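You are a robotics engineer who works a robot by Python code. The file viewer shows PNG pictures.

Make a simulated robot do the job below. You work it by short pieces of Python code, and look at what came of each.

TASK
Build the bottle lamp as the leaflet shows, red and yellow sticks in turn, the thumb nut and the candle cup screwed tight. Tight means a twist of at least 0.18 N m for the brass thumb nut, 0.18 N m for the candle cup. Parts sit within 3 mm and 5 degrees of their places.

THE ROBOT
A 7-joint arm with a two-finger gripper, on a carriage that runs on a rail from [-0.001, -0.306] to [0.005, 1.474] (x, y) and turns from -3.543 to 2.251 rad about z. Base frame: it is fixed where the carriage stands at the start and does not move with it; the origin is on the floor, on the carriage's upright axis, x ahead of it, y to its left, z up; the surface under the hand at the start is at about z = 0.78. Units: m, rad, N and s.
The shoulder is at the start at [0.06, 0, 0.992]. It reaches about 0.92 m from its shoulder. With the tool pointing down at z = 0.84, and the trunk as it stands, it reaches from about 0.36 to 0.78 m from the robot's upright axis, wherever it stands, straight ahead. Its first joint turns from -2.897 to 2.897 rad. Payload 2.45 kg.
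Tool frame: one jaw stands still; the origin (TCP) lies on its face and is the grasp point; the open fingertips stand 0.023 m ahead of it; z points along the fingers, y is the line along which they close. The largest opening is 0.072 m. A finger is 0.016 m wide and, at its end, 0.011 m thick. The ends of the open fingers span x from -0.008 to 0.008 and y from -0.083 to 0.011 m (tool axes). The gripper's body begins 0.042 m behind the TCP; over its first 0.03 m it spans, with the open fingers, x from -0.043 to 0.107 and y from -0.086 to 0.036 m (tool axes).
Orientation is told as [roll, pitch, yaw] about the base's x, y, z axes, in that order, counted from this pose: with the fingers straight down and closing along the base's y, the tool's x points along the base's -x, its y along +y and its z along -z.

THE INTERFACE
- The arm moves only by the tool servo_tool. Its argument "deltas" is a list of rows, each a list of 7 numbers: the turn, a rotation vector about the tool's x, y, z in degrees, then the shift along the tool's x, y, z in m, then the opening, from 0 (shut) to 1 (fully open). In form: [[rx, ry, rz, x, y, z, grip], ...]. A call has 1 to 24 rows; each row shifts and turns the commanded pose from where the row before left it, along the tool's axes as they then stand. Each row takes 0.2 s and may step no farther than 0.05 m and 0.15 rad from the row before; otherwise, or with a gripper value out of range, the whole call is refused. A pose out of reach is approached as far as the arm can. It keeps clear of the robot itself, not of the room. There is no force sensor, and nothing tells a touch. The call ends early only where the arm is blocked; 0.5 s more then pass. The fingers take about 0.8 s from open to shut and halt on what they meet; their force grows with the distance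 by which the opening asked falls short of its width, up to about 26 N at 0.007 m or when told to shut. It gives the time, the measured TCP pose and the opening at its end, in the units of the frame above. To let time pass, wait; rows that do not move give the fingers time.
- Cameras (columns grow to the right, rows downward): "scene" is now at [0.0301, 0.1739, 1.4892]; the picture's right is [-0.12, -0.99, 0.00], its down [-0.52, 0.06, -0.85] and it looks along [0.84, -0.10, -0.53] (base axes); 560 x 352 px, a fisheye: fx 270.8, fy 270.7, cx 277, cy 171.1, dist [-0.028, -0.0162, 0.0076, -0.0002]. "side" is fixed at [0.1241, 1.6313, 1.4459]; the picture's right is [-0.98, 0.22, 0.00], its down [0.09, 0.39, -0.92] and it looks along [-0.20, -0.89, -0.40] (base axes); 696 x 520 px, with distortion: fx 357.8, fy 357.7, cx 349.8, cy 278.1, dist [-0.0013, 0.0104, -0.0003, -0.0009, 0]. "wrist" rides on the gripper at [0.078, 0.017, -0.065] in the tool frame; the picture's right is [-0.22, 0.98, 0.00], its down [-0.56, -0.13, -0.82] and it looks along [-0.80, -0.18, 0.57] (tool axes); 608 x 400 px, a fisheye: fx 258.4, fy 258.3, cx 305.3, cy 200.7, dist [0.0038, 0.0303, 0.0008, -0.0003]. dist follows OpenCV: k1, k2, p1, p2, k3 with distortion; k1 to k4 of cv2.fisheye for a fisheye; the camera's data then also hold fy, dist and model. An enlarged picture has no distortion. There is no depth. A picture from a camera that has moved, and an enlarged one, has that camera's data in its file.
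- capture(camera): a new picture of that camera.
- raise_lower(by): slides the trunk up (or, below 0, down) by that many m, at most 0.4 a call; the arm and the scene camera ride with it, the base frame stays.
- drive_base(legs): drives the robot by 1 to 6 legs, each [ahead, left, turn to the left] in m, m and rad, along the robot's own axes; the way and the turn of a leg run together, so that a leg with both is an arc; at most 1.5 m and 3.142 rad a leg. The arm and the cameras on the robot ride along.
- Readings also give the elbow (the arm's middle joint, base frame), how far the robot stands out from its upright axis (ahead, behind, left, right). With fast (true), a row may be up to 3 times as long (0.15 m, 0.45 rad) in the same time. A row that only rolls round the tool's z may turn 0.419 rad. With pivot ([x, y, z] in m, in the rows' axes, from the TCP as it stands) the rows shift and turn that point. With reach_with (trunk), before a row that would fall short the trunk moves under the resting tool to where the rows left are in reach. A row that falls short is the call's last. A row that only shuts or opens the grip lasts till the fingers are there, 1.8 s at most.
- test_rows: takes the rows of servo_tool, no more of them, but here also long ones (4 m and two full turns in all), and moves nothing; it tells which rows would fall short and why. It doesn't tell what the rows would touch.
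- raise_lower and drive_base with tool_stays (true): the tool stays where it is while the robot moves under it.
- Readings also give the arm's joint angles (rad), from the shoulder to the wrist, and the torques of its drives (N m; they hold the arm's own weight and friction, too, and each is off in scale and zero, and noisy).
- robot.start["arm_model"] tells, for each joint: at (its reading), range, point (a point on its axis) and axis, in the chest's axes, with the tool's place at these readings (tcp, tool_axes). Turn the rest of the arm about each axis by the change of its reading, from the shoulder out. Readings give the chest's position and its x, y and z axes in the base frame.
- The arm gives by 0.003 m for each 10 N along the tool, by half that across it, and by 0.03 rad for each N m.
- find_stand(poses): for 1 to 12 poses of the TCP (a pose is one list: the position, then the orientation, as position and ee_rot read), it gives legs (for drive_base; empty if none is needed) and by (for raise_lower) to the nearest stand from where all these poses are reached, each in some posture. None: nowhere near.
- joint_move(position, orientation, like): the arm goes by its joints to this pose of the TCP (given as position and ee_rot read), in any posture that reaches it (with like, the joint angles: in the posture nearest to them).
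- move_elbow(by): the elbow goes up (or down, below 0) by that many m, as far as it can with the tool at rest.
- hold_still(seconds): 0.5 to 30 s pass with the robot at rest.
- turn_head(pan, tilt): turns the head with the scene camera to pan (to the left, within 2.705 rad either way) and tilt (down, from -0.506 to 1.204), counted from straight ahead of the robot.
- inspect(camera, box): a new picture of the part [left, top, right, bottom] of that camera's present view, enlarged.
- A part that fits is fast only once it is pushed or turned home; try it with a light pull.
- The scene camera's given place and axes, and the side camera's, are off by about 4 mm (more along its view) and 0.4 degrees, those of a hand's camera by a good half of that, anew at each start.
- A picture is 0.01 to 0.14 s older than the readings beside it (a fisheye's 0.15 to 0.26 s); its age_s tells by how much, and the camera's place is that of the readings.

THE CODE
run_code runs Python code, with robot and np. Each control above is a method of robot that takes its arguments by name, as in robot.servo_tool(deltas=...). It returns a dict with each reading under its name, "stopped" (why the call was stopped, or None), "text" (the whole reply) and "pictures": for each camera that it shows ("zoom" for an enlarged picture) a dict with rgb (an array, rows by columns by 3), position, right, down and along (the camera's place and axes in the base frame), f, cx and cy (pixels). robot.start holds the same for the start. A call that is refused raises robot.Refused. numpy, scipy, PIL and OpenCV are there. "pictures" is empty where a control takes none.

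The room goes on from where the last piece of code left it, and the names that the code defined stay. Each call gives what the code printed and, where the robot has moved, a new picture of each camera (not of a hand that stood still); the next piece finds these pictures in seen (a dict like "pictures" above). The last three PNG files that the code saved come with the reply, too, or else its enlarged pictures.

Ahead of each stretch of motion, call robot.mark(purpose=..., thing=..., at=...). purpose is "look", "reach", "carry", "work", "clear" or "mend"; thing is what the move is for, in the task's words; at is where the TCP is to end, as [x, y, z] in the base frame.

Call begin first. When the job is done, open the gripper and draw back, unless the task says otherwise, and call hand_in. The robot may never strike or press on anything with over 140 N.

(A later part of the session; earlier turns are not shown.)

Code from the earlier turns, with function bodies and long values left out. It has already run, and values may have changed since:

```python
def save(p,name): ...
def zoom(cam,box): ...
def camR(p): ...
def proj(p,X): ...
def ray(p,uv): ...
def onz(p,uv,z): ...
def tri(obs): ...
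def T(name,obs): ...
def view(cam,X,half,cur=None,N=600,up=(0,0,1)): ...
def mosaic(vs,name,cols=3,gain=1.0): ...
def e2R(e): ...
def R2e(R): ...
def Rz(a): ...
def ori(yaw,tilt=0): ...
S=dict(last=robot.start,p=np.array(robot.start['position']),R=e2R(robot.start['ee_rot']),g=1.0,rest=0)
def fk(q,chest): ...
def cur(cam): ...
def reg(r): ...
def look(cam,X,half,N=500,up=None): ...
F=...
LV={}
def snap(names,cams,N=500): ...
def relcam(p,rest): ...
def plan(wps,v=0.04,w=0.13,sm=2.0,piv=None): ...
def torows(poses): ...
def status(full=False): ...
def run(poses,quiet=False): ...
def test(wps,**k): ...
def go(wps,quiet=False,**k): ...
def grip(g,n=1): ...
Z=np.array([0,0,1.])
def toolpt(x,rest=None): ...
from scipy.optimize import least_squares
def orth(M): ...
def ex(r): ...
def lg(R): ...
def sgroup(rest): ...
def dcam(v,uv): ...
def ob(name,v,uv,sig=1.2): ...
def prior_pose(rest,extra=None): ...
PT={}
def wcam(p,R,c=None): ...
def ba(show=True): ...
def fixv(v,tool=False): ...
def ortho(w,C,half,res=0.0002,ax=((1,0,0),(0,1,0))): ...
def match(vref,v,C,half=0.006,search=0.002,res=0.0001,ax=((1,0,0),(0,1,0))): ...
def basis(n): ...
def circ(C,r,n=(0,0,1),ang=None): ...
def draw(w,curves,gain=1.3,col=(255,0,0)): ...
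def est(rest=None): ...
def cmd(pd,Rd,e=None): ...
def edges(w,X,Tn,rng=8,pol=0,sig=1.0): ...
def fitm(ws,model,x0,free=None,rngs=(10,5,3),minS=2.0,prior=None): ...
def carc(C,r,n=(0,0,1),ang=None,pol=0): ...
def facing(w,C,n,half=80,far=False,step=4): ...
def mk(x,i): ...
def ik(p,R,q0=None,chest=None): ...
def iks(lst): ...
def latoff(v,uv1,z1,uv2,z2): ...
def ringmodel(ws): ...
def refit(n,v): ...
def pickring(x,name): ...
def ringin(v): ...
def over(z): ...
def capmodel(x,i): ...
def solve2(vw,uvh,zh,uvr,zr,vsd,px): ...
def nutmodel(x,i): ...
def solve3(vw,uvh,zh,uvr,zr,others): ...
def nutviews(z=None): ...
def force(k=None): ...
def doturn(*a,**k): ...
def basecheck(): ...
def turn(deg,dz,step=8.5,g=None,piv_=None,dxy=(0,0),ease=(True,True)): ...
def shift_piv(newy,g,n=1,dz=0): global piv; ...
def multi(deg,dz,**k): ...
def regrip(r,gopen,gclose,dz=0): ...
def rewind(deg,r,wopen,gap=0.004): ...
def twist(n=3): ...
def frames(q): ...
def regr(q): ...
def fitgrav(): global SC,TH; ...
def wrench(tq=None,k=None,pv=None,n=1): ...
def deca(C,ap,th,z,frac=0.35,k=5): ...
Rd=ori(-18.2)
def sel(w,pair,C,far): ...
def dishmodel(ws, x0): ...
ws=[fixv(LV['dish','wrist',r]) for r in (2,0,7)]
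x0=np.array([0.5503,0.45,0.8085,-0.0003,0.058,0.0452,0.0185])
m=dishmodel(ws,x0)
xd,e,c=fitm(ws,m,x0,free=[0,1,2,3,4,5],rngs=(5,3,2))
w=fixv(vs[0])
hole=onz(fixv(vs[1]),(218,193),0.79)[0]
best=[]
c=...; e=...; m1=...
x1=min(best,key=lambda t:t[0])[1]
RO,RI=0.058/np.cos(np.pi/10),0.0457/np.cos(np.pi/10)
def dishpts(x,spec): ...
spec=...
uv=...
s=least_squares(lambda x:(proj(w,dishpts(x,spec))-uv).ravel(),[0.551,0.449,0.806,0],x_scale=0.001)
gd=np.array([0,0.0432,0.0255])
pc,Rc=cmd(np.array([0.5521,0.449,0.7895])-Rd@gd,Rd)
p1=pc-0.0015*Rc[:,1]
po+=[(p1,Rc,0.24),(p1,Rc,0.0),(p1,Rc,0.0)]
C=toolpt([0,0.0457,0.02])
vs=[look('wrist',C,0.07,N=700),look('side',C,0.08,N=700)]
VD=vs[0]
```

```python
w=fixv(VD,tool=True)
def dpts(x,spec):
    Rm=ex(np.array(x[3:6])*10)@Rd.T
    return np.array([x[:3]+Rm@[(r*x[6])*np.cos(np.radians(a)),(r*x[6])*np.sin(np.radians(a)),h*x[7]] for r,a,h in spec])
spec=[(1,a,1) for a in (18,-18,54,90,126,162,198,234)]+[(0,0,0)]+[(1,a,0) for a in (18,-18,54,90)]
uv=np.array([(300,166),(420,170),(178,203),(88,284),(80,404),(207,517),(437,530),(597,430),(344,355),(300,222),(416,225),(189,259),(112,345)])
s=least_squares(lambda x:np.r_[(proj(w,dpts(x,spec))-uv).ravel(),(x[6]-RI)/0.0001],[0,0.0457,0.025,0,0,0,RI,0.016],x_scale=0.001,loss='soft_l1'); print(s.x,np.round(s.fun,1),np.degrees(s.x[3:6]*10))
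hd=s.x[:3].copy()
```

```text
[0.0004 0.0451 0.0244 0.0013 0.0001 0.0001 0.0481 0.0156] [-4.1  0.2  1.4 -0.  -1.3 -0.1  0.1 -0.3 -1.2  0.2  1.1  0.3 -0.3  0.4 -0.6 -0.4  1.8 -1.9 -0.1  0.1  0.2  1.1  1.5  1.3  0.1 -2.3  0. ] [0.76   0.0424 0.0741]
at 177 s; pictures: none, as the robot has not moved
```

```python
OFF=np.array([0.0012,-0.0012,0.003])
Rd2=ori(-12)
pd=PT['rod']+0.02*Z-Rd2@hd-OFF
robot.mark(purpose='carry',thing='wooden dish',at=list(pd+OFF-0.03*Z))
p0=S['p'].copy()
go([(np.array([0.52,0.30,0.96]),Rd,None,0.035),(pd+np.array([0,0.13,0.025]),Rd2,None),(pd+0.01*Z,Rd2,None,0.03),(pd,Rd2,None,0.01)])
C=PT['rod']+0.012*Z
vs=[look('wrist',C-0.06*Z,0.12,N=700,up=(0,0,1)),look('side',C,0.07,N=700),look('scene',C,0.07,N=700),look('wrist',toolpt(hd),0.015,N=700)]
mosaic(vs,'a.png',gain=1.4,cols=2)
```

```text
rest 72 t 181.4 pos [ 0.5097 -0.2596  1.055 ] meas-cmd mm [-0.5 -1.6  2.8] rot err deg [ 0.14 -0.15 -0.38] w 0.0121 stopped None
   q [0.869, 0.763, 0.239, 1.332, -0.534, 1.255, -0.737] tq [0.16, -24.87, 0.32, -8.03, -0.05, -0.12, 0.07] chest z 1.0909
at 181 s; pictures: scene, wrist, side, a.png
```

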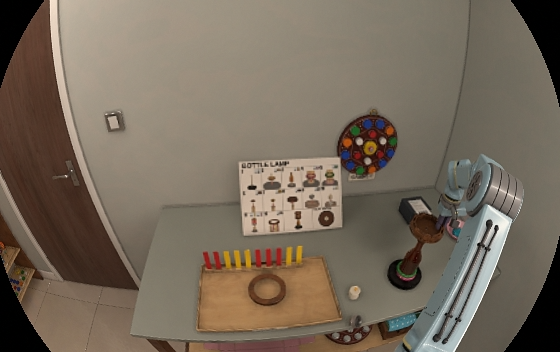

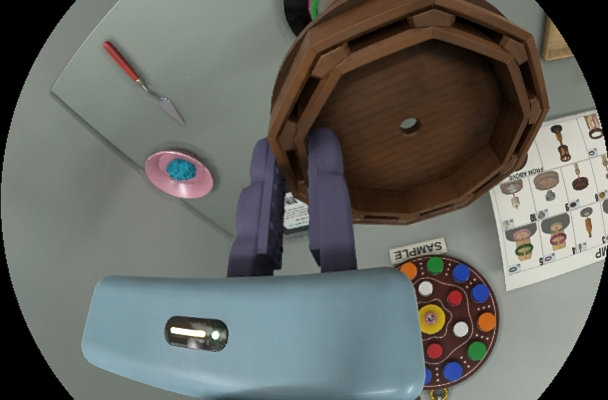

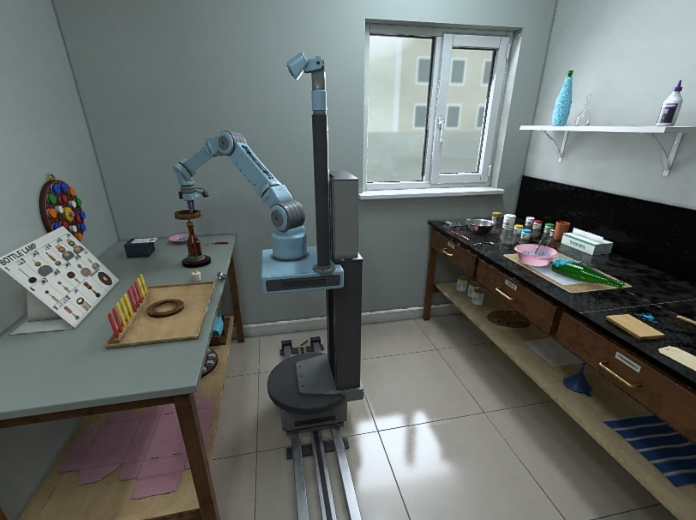

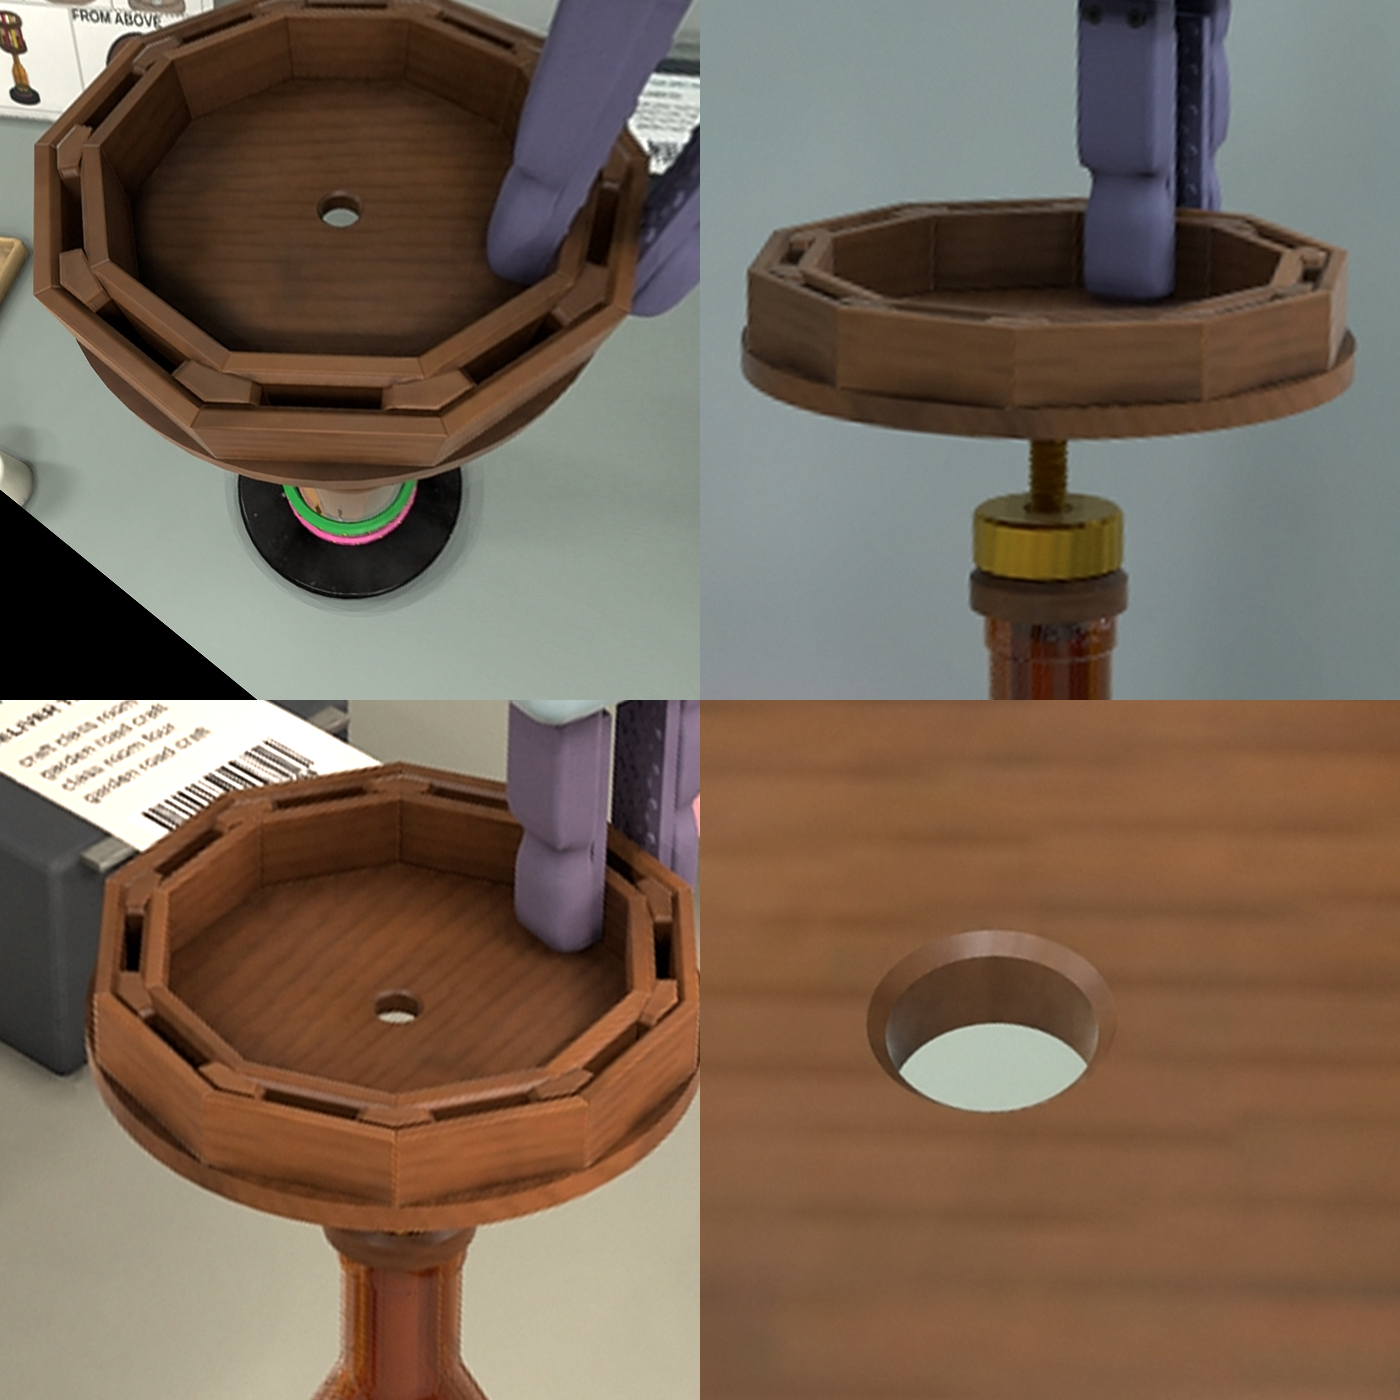

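```python
p,R=est(); zh=(p+R@hd)[2]; print(p+R@hd)
w=fixv(vs[0]); m=lambda x,i:[carc([x[0],x[1],0.7995],0.0695,Z,np.r_[np.arange(115,260,3.)])]
xb,e,c=fitm([w],m,[0.5204,-0.215],rngs=(8,4,3)); print(xb,e,onz(w,(339.5,209),zh))
dx=solve3(vs[0],(339.5,209),zh,proj(w,[xb[0],xb[1],0.7995])[0],0.7995,[(vs[1],-0.5),(vs[2],5)])
```

```text
[ 0.5195 -0.2158  1.0301]
[ 0.5197 -0.2175] 0.2388090520391606 [[ 0.519  -0.2155  1.0301]]
wrist only [ 0.7  -2.09] all [ 0.56 -2.11] res [-0. -0.  0.]
at 181 s; pictures: none, as the robot has not moved
```

```python
go([(S['p']+dx-0.008*Z,S['R'],None,0.004)])
C=PT['rod']+0.004*Z
vs=[look('wrist',C-0.06*Z,0.12,N=700,up=(0,0,1)),look('side',C,0.07,N=700),look('scene',C,0.07,N=700)]
def dishcheck(vs):
    p,R=est(); w=fixv(vs[0]); m=lambda x,i:[carc([x[0],x[1],0.7995],0.0695,Z,np.r_[np.arange(115,260,3.)])]
    xb,e,c=fitm([w],m,[0.5197,-0.2175],rngs=(8,4,3)); print('base-hole (mm)',np.round((xb-(p+R@hd)[:2])*1000,2),e,p+R@hd)
dishcheck(vs)
mosaic(vs[1:],'a.png',gain=1.4,cols=2)
```

```text
rest 73 t 182.6 pos [ 0.511  -0.2603  1.0475] meas-cmd mm [ 0.3 -0.2  3.3] rot err deg [ 0.14 -0.15 -0.38] w 0.0121 stopped None
   q [0.869, 0.775, 0.237, 1.332, -0.532, 1.239, -0.731] tq [-0.63, -24.37, 0.57, -7.75, -0.06, -0.06, 0.06] chest z 1.0909
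base-hole (mm) [-0.86  0.1 ] 0.2363332220002137 [ 0.5202 -0.2163  1.0228]
at 183 s; pictures: scene, wrist, side, a.png
```

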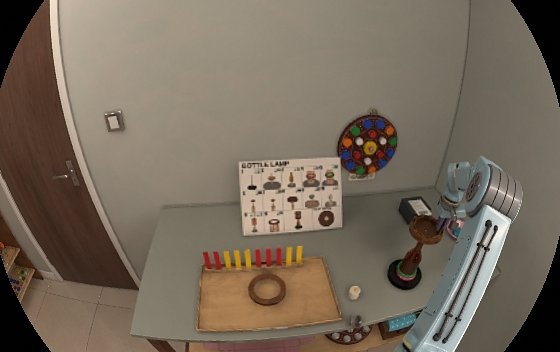

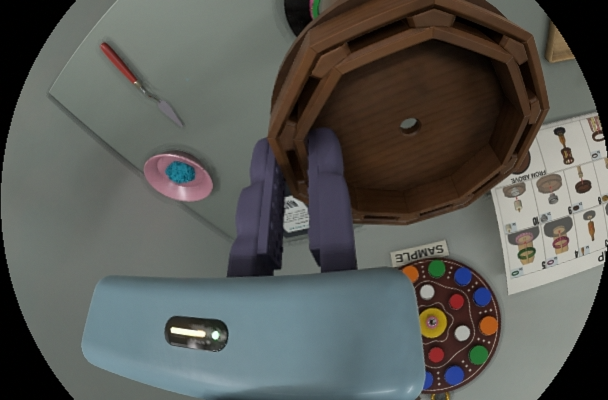

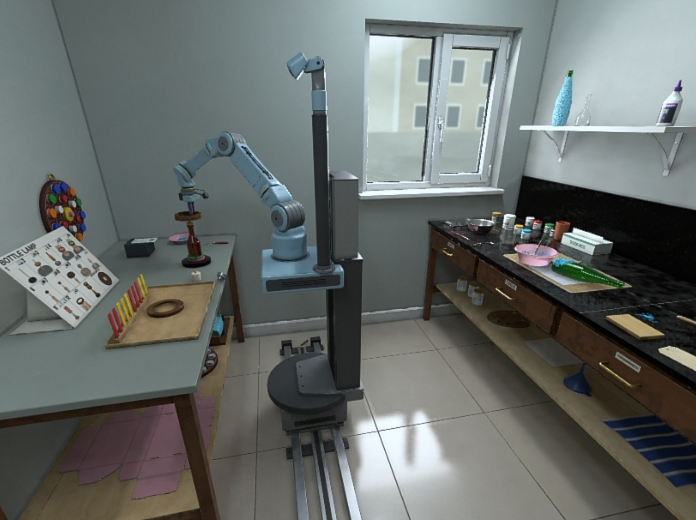

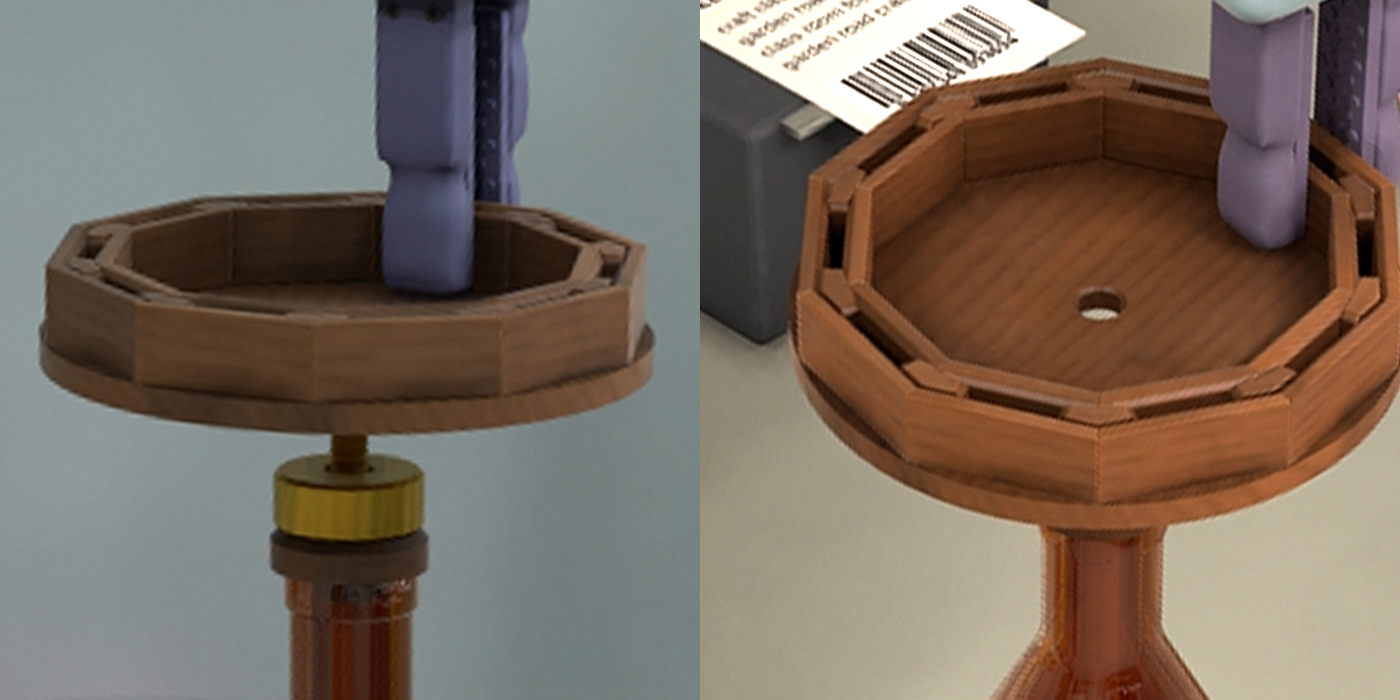

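```python
p1=S['p']+np.array([-0.0005,0,-0.001])
go([(p1,S['R'],None,0.003),(p1-0.010*Z,S['R'],None,0.004)])
wr=wrench(pv=hd); print(wr)
a=look('wrist',toolpt(hd),0.02)
if wr[2]>-5:
    go([(S['p']-0.0098*Z,S['R'],None,0.004)]); print(wrench(pv=hd))
mosaic([a,look('wrist',toolpt(hd),0.02),look('side',PT['rod']-0.01*Z,0.07)],'a.png',gain=1.4)
```

```text
rest 74 t 184.1 pos [ 0.5109 -0.2615  1.0364] meas-cmd mm [ 0.7 -1.4  3.2] rot err deg [ 0.14 -0.15 -0.38] w 0.0121 stopped None
   q [0.869, 0.789, 0.236, 1.34, -0.525, 1.211, -0.721] tq [-0.31, -25.06, 0.73, -8.4, -0.06, 0.04, -0.01] chest z 1.0909
[ 1.2  -0.37  1.32  0.12  0.23  0.07]
rest 75 t 185.5 pos [ 0.5111 -0.2606  1.0256] meas-cmd mm [ 0.9 -0.5  2.2] rot err deg [ 0.14 -0.15 -0.38] w 0.0121 stopped None
   q [0.869, 0.799, 0.234, 1.353, -0.52, 1.185, -0.709] tq [-0.01, -24.67, 0.52, -8.5, -0.08, 0.05, -0.02] chest z 1.0909
[ 1.4  -1.19  0.98  0.29  0.28  0.09]
at 185 s; pictures: scene, wrist, side, a.png
```

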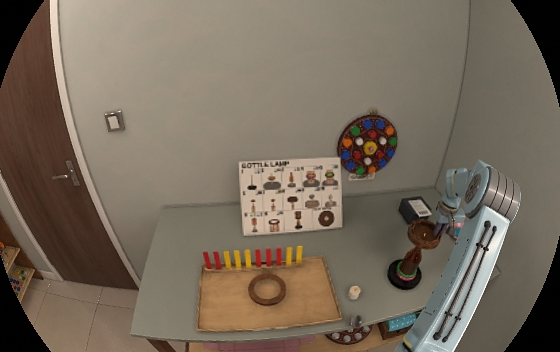

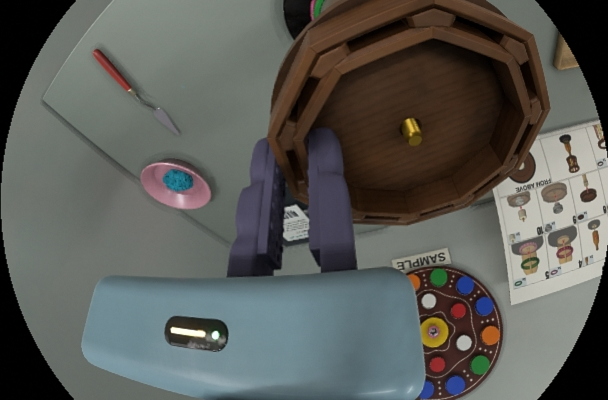

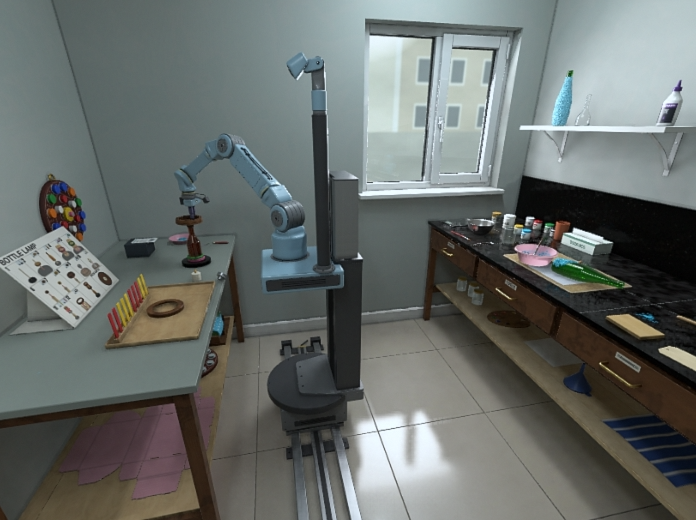

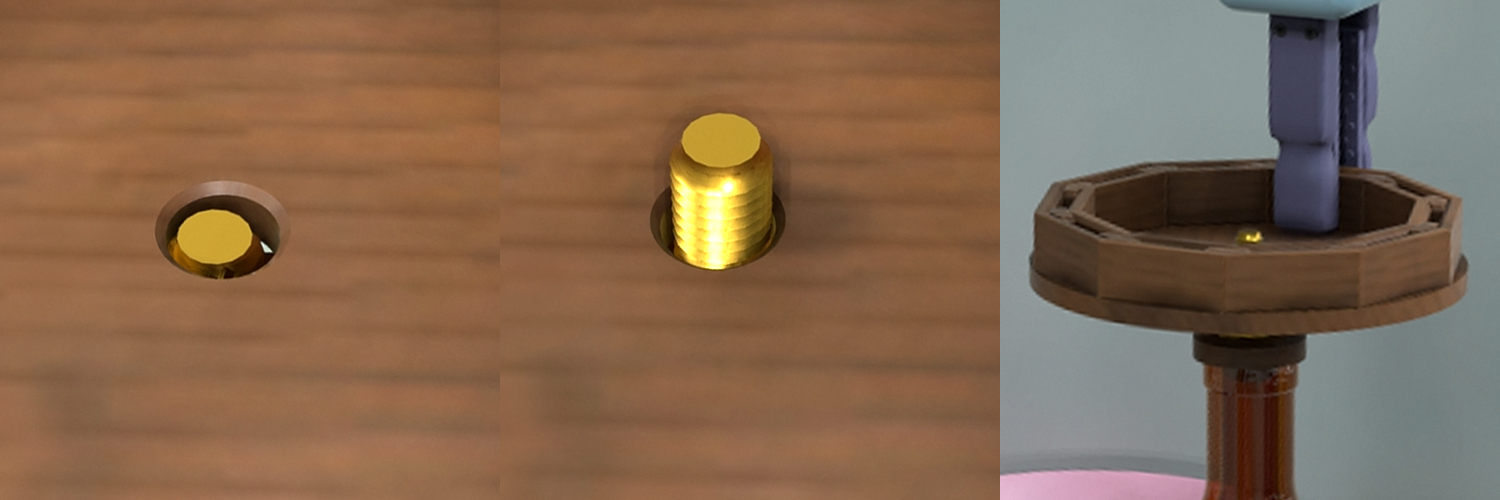

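```python
ws=[fixv(LV['cup','wrist',r]) for r in (0,2,29)]+[fixv(LV['cup','side',0]),fixv(LV['cup','scene',0])]
A_,r1=tri(list(zip(ws[:3],[(292.5,225),(296,213),(214,185)]))); B_,r2=tri(list(zip(ws[:3],[(172,345),(191,357),(279,346)])))
n0=(A_-B_)/np.linalg.norm(A_-B_); print(A_,r1,B_,r2,n0,np.linalg.norm(A_-B_))
def cupn(x): 
    el,az=x[3]*10,x[4]*10; return np.array([np.cos(el)*np.cos(az),np.cos(el)*np.sin(az),np.sin(el)])
def cupmodel(ws):
    # x: rim centre, elevation/10, azimuth/10, r cup, h cup, r stub, total height
    def m(x,i):
        w=ws[i]; n=cupn(x); C=x[:3]; d=w['position']-C; d/=np.linalg.norm(d); s=d@n; out=[]
        def side(C1,C2,r):
            t=np.cross(n,d); t/=np.linalg.norm(t); o=[]
            for sg in (1,-1):
                X=np.array([C1+(C2-C1)*u for u in np.linspace(0.2,0.8,6)])+sg*r*t; o.append((X,X+0.0005*n))
            return o
        out+=side(C,C-x[6]*n,x[5])+side(C-(x[8]-0.005)*n,C-x[8]*n,x[7])
        if s>0: out+=[carc(C,x[5],n,facing(w,C,n,70,True,6)),carc(C-x[6]*n,x[5],n,np.r_[facing(w,C,n,15,False,6)+60,facing(w,C,n,15,False,6)-60]),carc(C-x[8]*n,x[7],n,facing(w,C,n,60,False,10))]
        else: out+=[carc(C,x[5],n,facing(w,C,n,70,False,6)),carc(C-x[8]*n,x[7],n,facing(w,C,n,70,False,10))]
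        return out
    return m
x0=np.r_[A_,np.arcsin(n0[2])/10,np.arctan2(n0[1],n0[0])/10,0.0235,0.017,0.011,np.linalg.norm(A_-B_)]
m=cupmodel(ws); xc,e,c=fitm(ws[:3],m,x0,rngs=(12,8,4,3),minS=1.5); print(xc,e,np.degrees(xc[3:5]*10))
mosaic([draw(w,[c[0] for c in m(xc,i)],col=(255,0,0)) for i,w in enumerate(ws)],'a.png')
```

```text
[0.3668 0.0296 0.8058] [0.0004 0.0003 0.0003] [0.381  0.0475 0.7893] [0.0003 0.0005 0.0004] [-0.5025 -0.6358  0.5859] 0.028261059513597715
Traceback (most recent call last):
  File "code79", line 22, in <module>
    m=cupmodel(ws); xc,e,c=fitm(ws[:3],m,x0,rngs=(12,8,4,3),minS=1.5); print(xc,e,np.degrees(xc[3:5]*10))
                           ~~~~^^^^^^^^^^^^^^^^^^^^^^^^^^^^^^^^^^^^^^
  File "code20", line 26, in fitm
    s=least_squares(res,x[free],x_scale=0.001,loss='cauchy',f_scale=0.8); x[free]=s.x
  File "code20", line 23, in res
    for c,(e,nn,m) in zip(model(xx,i),E[i]): o.append((((proj(w,c[0])-e)*nn).sum(1))[m>minS])
                                                         ~~~~~~~~~~~~^~
ValueError: operands could not be broadcast together with shapes (12,2) (15,2)
at 185 s; pictures: none, as the robot has not moved
```

```python
def cupmodel(ws,xref):
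    sgn=[(w['position']-xref[:3])@cupn(xref)>0 for w in ws]
    def m(x,i):
        w=ws[i]; n=cupn(x); C=x[:3]; d=w['position']-C; d/=np.linalg.norm(d); out=[]
        def side(C1,C2,r):
            t=np.cross(n,d); t/=np.linalg.norm(t); o=[]
            for sg in (1,-1):
                X=np.array([C1+(C2-C1)*u for u in np.linspace(0.2,0.8,6)])+sg*r*t; o.append((X,X+0.0005*n))
            return o
        out+=side(C,C-x[6]*n,x[5])+side(C-(x[8]-0.005)*n,C-x[8]*n,x[7])
        if sgn[i]: out+=[carc(C,x[5],n,facing(w,C,n,70,True,6)),carc(C-x[6]*n,x[5],n,np.r_[facing(w,C,n,12,False,6)+62,facing(w,C,n,12,False,6)-62]),carc(C-x[8]*n,x[7],n,facing(w,C,n,60,False,10))]
        else: out+=[carc(C,x[5],n,facing(w,C,n,70,False,6)),carc(C-x[8]*n,x[7],n,facing(w,C,n,70,False,10))]
        return out
    return m
m=cupmodel(ws,x0); xc,e,c=fitm(ws[:3],m,x0,rngs=(12,8,4,3),minS=1.5); print(xc,e,np.degrees(xc[3:5]*10))
mosaic([draw(w,[c[0] for c in m(xc,i)],col=(255,0,0)) for i,w in enumerate(ws)],'a.png')
```

```text
[ 0.3672  0.0296  0.8058  0.0659 -0.2228  0.0224  0.018   0.012   0.028 ] 0.28269662900536574 [  37.7472 -127.6416]
at 185 s; pictures: a.png
```

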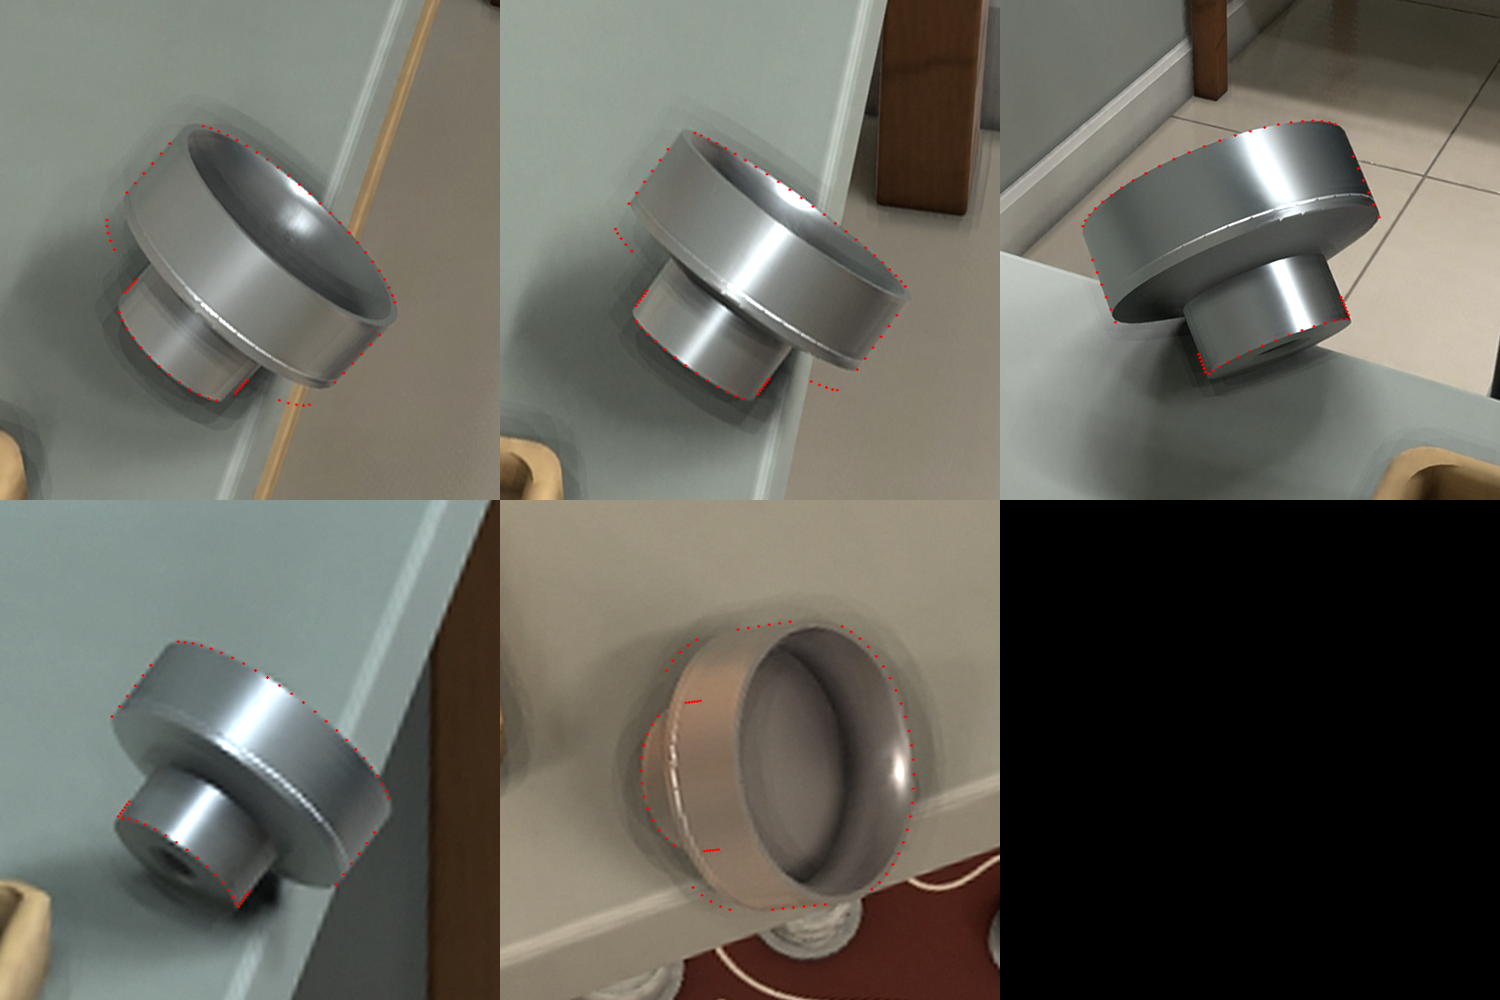

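```python
go([(S['p']-0.0018*Z,S['R'],None,0.003)]); print(wrench(pv=hd))
p0,R_=S['p'].copy(),S['R'].copy()
robot.mark(purpose='clear',thing='wooden dish',at=list(p0+0.04*Z))
p1=p0+0.003*R_[:,1]
run([(p0,R_,0.28),(p1,R_,0.32)])
Ru=ori(-127.6,52.3); gu=np.array([0,-0.0255,0.009])
pu=xc[:3]-Ru@gu; print(pu,Ru[:,2],-cupn(xc))
iks([(p1+0.05*Z,R_),([0.46,-0.15,1.04],ori(-60,20)),([0.37,-0.06,0.92],ori(-110,45)),(pu-0.04*Ru[:,2],Ru),(pu,Ru)])
wps=[(p1+0.015*Z,R_,0.32,0.02),(p1+0.05*Z,R_,0.4),(np.array([0.44,-0.16,1.06]),ori(-55,18),0.6),(pu-0.09*Ru[:,2]+0.03*Z,ori(-122,49),0.8),(pu-0.04*Ru[:,2],Ru,0.8,0.025)]
test(wps)
mosaic([look('wrist',toolpt(hd),0.02),look('side',PT['rod']-0.01*Z,0.07),look('scene',PT['rod']-0.01*Z,0.08)],'a.png',gain=1.4)
```

```text
rest 76 t 186.2 pos [ 0.5111 -0.2602  1.0258] meas-cmd mm [ 0.9 -0.1  4.2] rot err deg [ 0.14 -0.15 -0.38] w 0.0121 stopped None
   q [0.867, 0.799, 0.234, 1.356, -0.518, 1.182, -0.707] tq [0.28, -23.1, 0.73, -6.89, 0.05, 0.13, 0.02] chest z 1.091
[-0.2   0.22 -2.24  0.27 -0.07 -0.03]
rest 77 t 187.3 pos [ 0.5115 -0.2575  1.0234] meas-cmd mm [ 0.6 -0.3  1.8] rot err deg [ 0.1  -0.08 -0.49] w 0.023 stopped None
   q [0.867, 0.799, 0.236, 1.361, -0.517, 1.178, -0.703] tq [-0.03, -24.16, 0.23, -7.88, -0.13, -0.02, 0.04] chest z 1.0909
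[0.383  0.0084 0.8113] [ 0.4828  0.6269 -0.6115] [ 0.4829  0.6261 -0.6122]
[ 0.511 -0.257  1.072] [ 0.76  0.73  0.05  1.31 -0.4   1.29 -0.86] 0.0
[ 0.46 -0.15  1.04] [ 0.67  0.67 -0.02  1.59 -0.27  1.44 -0.13] 0.0
[ 0.37 -0.06  0.92] [ 0.88  0.77 -0.02  2.14  0.58  1.09 -0.05] 0.0
[ 0.364 -0.017  0.836] [ 0.92  1.01  0.01  2.28  1.16  1.02 -0.47] 0.0
[0.383 0.008 0.811] [ 0.83  1.08  0.01  2.27  1.29  1.03 -0.55] 0.0
23 rows: every row is in reach
at 187 s; pictures: scene, wrist, side, a.png
```

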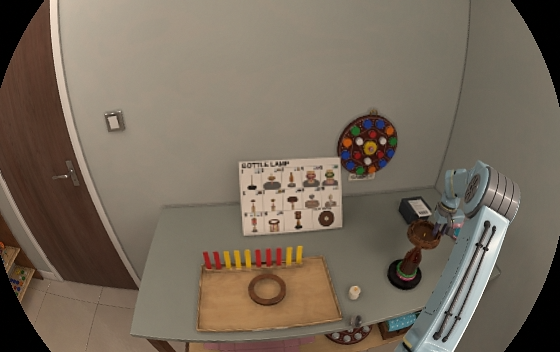

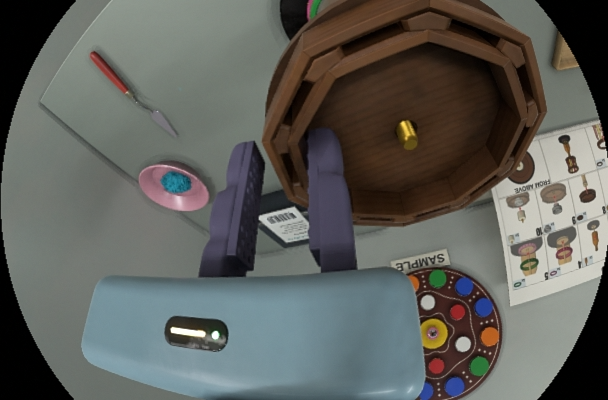

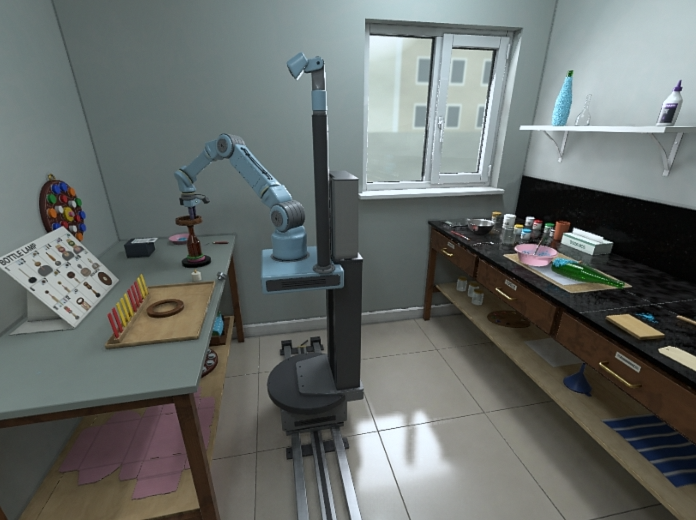

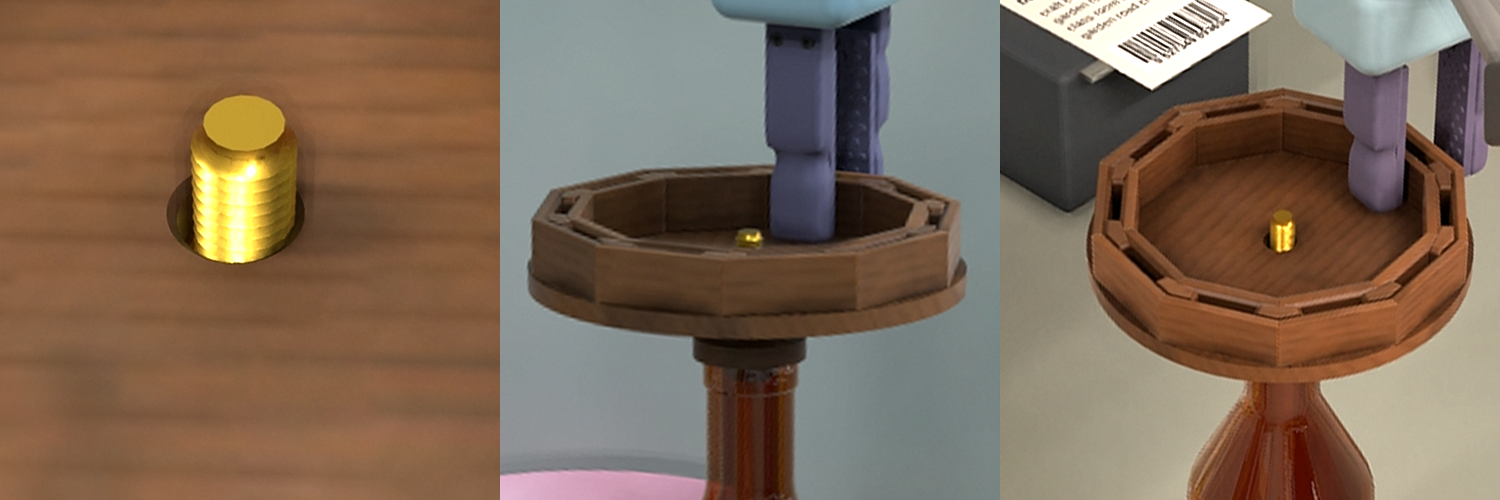

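```python
robot.mark(purpose='reach',thing='candle cup',at=list(pu))
wps[-1]=(pu-0.04*Ru[:,2]-OFF,Ru,0.8,0.025)
go(wps)
F['cup']=(xc[:3]-0.01*cupn(xc),0.036); F['dishtop']=([0.5204,-0.215,1.012],0.072)
vs=snap(['cup'],['wrist','side'])+snap(['dishtop'],['scene']); snap(['dishtop'],['side'])
w=fixv(vs[0]); m=cupmodel([w],xc); xq=xc.copy(); xq[6]=0.0145
x1,e,c=fitm([w],m,xq,free=[0,1,2],rngs=(25,12,5,3),minS=1.5,prior=lambda x:(x[:3]-xc[:3])/0.002); print(x1[:3],e)
mosaic([draw(w,[c[0] for c in m(x1,0)])]+vs[1:],'a.png')
```

```text
rest 78 t 192.5 pos [ 0.3647 -0.016   0.8352] meas-cmd mm [ 2.2 -0.5  2.5] rot err deg [ 0.04 -0.25 -0.4 ] w 0.0578 stopped None
   q [1.182, 1.058, 0.312, 2.285, 1.147, 0.702, -0.312] tq [-0.6, -19.13, 1.66, -0.32, -0.14, 0.91, 0.17] chest z 1.0914
[0.3679 0.0306 0.8045] 0.6742039092954035
at 192 s; pictures: scene, wrist, side, a.png
```

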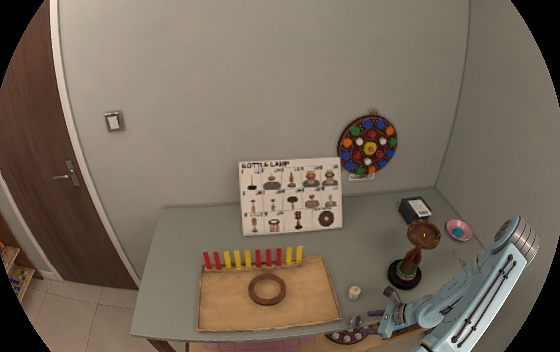

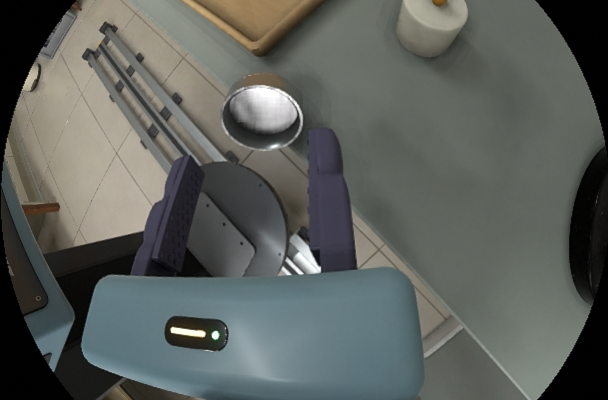

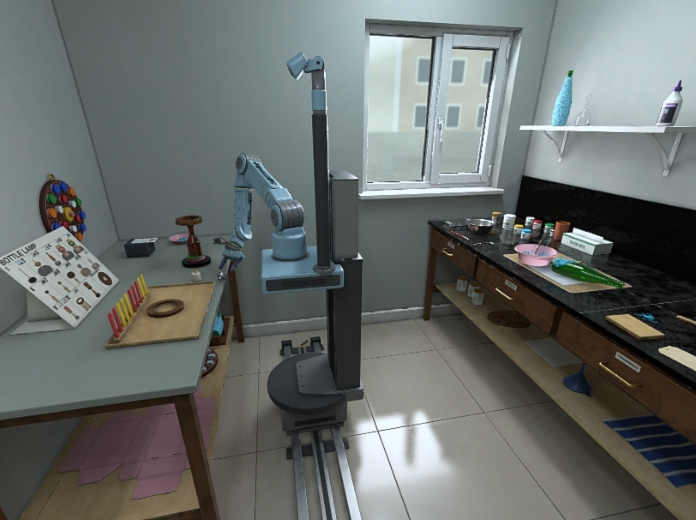

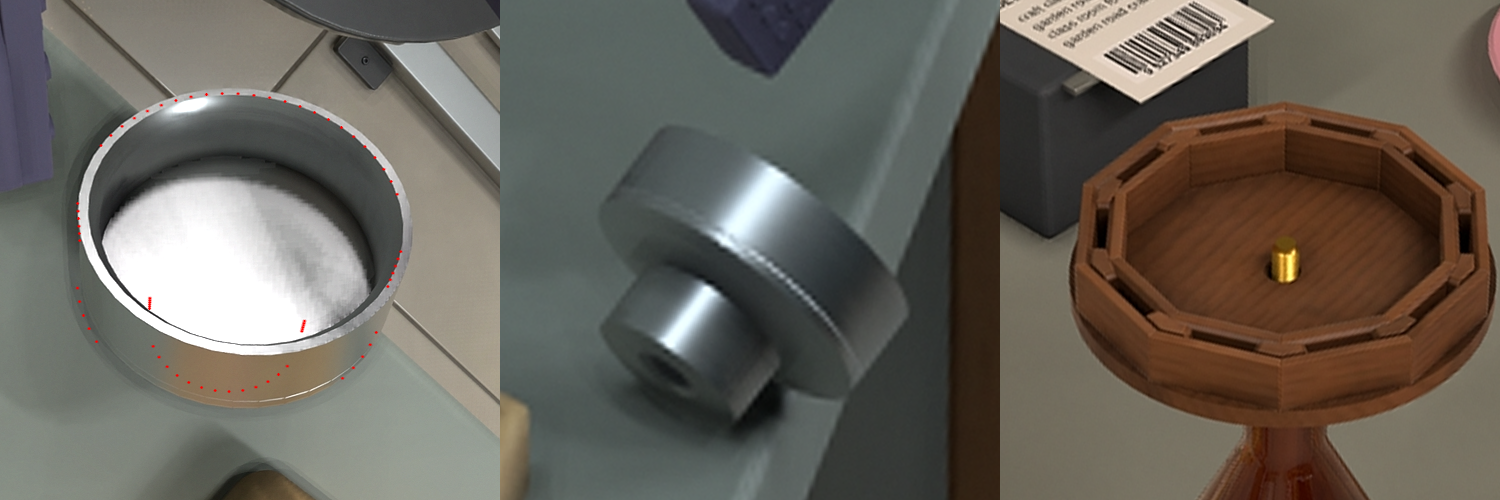

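```python
wt=fixv(vs[0],tool=True); p,R=est()
def rimn(x): n=np.array([x[3]*10,x[4]*10,-1.]); return n/np.linalg.norm(n)
def rimmodel(x,i): return [carc(x[:3],x[5],rimn(x)),carc(x[:3],x[6],rimn(x))]
c0=onz(fixv(vs[0]),(246,219),xc[2])[0]; print(c0)
x0=np.r_[R.T@(c0-p),0,0,0.0224,0.0208]
xr,e,c=fitm([wt],rimmodel,x0,free=[0,1,2],rngs=(5,4)); xr,e,c=fitm([wt],rimmodel,xr,free=[0,1,2,3,4,6],rngs=(4,3,2)); print(xr,e,np.degrees(xr[3:5]*10),p+R@xr[:3],R@rimn(xr),cupn(xc))
mosaic([draw(wt,[c[0] for c in rimmodel(xr,0)])],'a.png',cols=1)
```

```text
[0.368  0.0311 0.8058]
[ 0.0015 -0.0259  0.0478  0.0016  0.0004  0.0224  0.0204] 0.6788435222138691 [0.932  0.2113] [0.3681 0.0305 0.8073] [-0.4805 -0.6185  0.6218] [-0.4829 -0.6261  0.6122]
at 192 s; pictures: a.png
```

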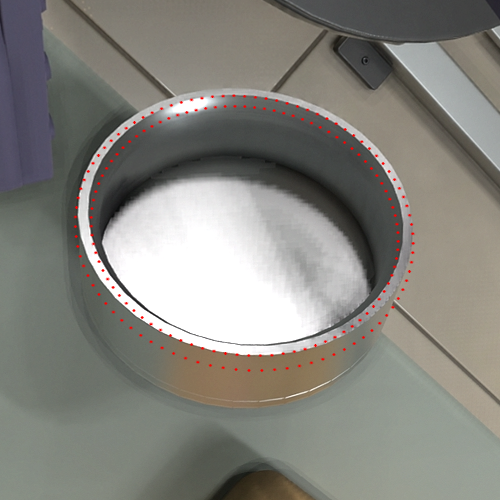

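```python
def fitpts(w,curve,x0,free,uv):
    x=np.array(x0,float); uv=np.array(uv,float)
    def f(y):
        xx=x.copy(); xx[free]=y; u=proj(w,curve(xx)); d=np.linalg.norm(u[None]-uv[:,None],axis=2); i=d.argmin(1)
        t=u[(i+1)%len(u)]-u[i-1]; t/=np.linalg.norm(t,axis=1)[:,None]; e=uv-u[i]; return e[:,0]*t[:,1]-e[:,1]*t[:,0]
    s=least_squares(f,x[free],x_scale=0.001); x[free]=s.x; return x,np.round(s.fun,1)
xr,res=fitpts(wt,lambda x:circ(x[:3],x[5],rimn(x),np.arange(0,360,1.)),x0,[0,1,2],[(79,203),(412,237),(222,88),(268,355)]); print(xr,res)
xr[6]=0.021
xr,e,c=fitm([wt],rimmodel,xr,free=[0,1,2,3,4,6],rngs=(3,3,2)); print(xr,e,np.degrees(xr[3:5]*10),p+R@xr[:3],R@rimn(xr),cupn(xc))
mosaic([draw(wt,[c[0] for c in rimmodel(xr,0)])],'a.png',cols=1)
```

```text
[-0.0004 -0.0268  0.0481  0.      0.      0.0224  0.0208] [ 0.4  0.4 -0.6 -0.5]
[-0.0003 -0.0267  0.0479  0.     -0.0003  0.0224  0.0211] 0.14392034385809924 [ 0.0007 -0.1461] [0.3668 0.0302 0.8058] [-0.4915 -0.6225  0.609 ] [-0.4829 -0.6261  0.6122]
at 192 s; pictures: a.png
```

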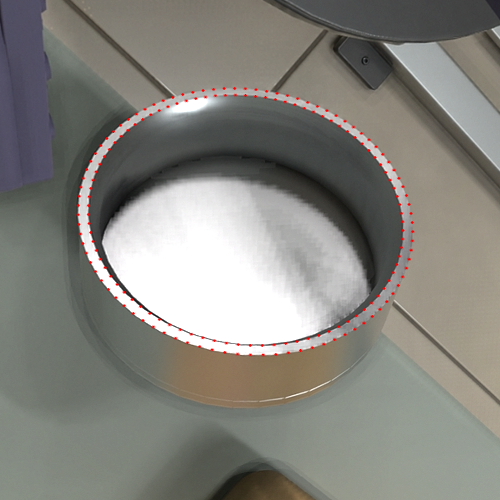

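```python
R_=S['R'].copy(); p1=S['p']+R_@[-0.0003,-0.0015,0.041]
go([(p1-0.02*R_[:,2],R_,0.78,0.015),(p1,R_,0.75,0.008)])
v=look('wrist',toolpt([0,-0.0245,0.012]),0.036); wt=fixv(v,tool=True)
x=xr.copy(); x[:3]=[0,-0.0252,0.007]
def fitrim(wt,x,free=[0,1,2]):
    far=np.r_[np.arange(-60,61,4),np.arange(120,241,4)]
    best=None
    for dx_ in (-0.0015,0,0.0015):
        for dy_ in (-0.0015,0,0.0015):
            mm=lambda x,i:[carc(x[:3],x[5],rimn(x),far),carc(x[:3],x[6],rimn(x))]
            y,e,c=fitm([wt],mm,x+np.r_[dx_,dy_,0,0,0,0,0],free=[0,1,2],rngs=(7,4,2))
            if best is None or e/c<best[1]/best[2]: best=(y,e,c)
    y,e,c=fitm([wt],mm,best[0],free=free,rngs=(2,2)); print('rim',y[:3],np.degrees(y[3:5]*10),e,c); return y
xr=fitrim(wt,x)
mosaic([draw(wt,[c[0] for c in rimmodel(xr,0)]),look('side',xc[:3],0.045)],'a.png',cols=2)
```

```text
rest 79 t 194.2 pos [0.3828 0.0102 0.8099] meas-cmd mm [ 1.8 -0.8  2.5] rot err deg [-0.01 -0.22 -0.28] w 0.0545 stopped None
   q [1.148, 1.143, 0.367, 2.278, 1.33, 0.625, -0.431] tq [0.09, -19.14, 1.86, 1.13, -0.12, 0.89, 0.15] chest z 1.0904
rim [ 0.0003 -0.0242  0.0067] [ 0.0007 -0.1461] 0.2378245966999825 142
at 194 s; pictures: scene, wrist, side, a.png
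```

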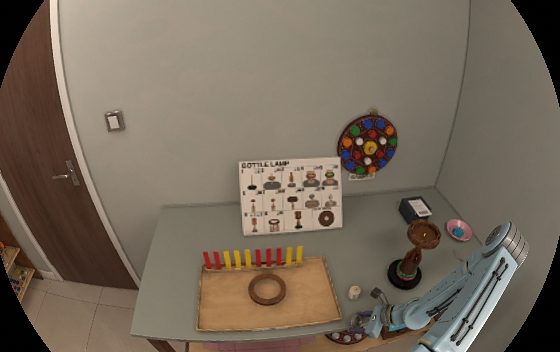

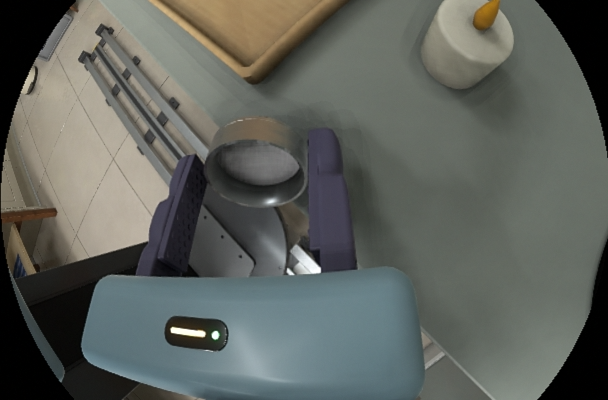

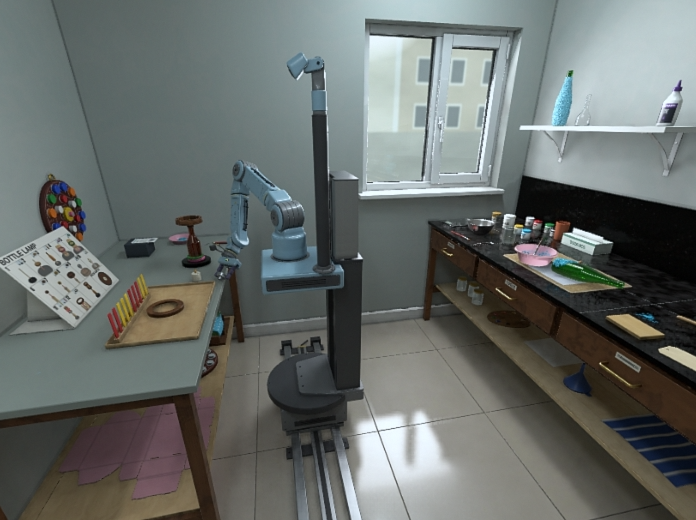

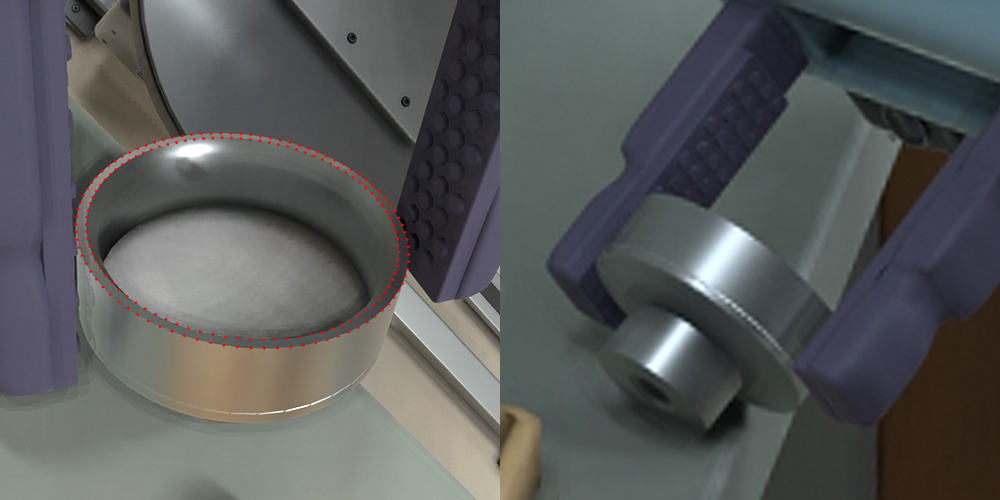

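```python
R_=S['R'].copy(); p1=S['p']-0.001*R_[:,1]
run([(p1,R_,0.68),(p1,R_,0.62),(p1,R_,0.45),(p1,R_,0.45)])
robot.mark(purpose='carry',thing='candle cup',at=[0.5,-0.21,1.04])
go([(p1+0.04*Z,R_,None)],v=0.02)
v=look('wrist',toolpt([0,-0.0225,0.012]),0.036); wt=fixv(v,tool=True)
x=xr.copy(); x[1]=-0.0225
xr=fitrim(wt,x,free=[0,1,2,3,4])
mosaic([draw(wt,[c[0] for c in rimmodel(xr,0)]),look('side',toolpt([0,-0.0225,0.015]),0.045)],'a.png',cols=2)
```

```text
rest 80 t 195.3 pos [0.3813 0.0117 0.811 ] meas-cmd mm [1.1 0.1 3.6] rot err deg [ 0.04 -0.16 -0.31] w 0.0443 stopped None
   q [1.15, 1.143, 0.365, 2.281, 1.33, 0.625, -0.435] tq [0.12, -19.97, 2.15, 0.95, -0.07, 0.85, 0.06] chest z 1.0904
rest 81 t 196.5 pos [0.3821 0.0104 0.8512] meas-cmd mm [ 1.9 -1.2  3.8] rot err deg [-0.01 -0.22 -0.28] w 0.0443 stopped None
   q [1.145, 1.025, 0.372, 2.33, 1.271, 0.66, -0.337] tq [0.23, -18.38, 1.96, 0.21, -0.05, 1.04, 0.09] chest z 1.0904
rim [ 0.0008 -0.0222  0.0074] [0.0611 0.1003] 0.20144949411186674 141
at 197 s; pictures: scene, wrist, side, a.png
```

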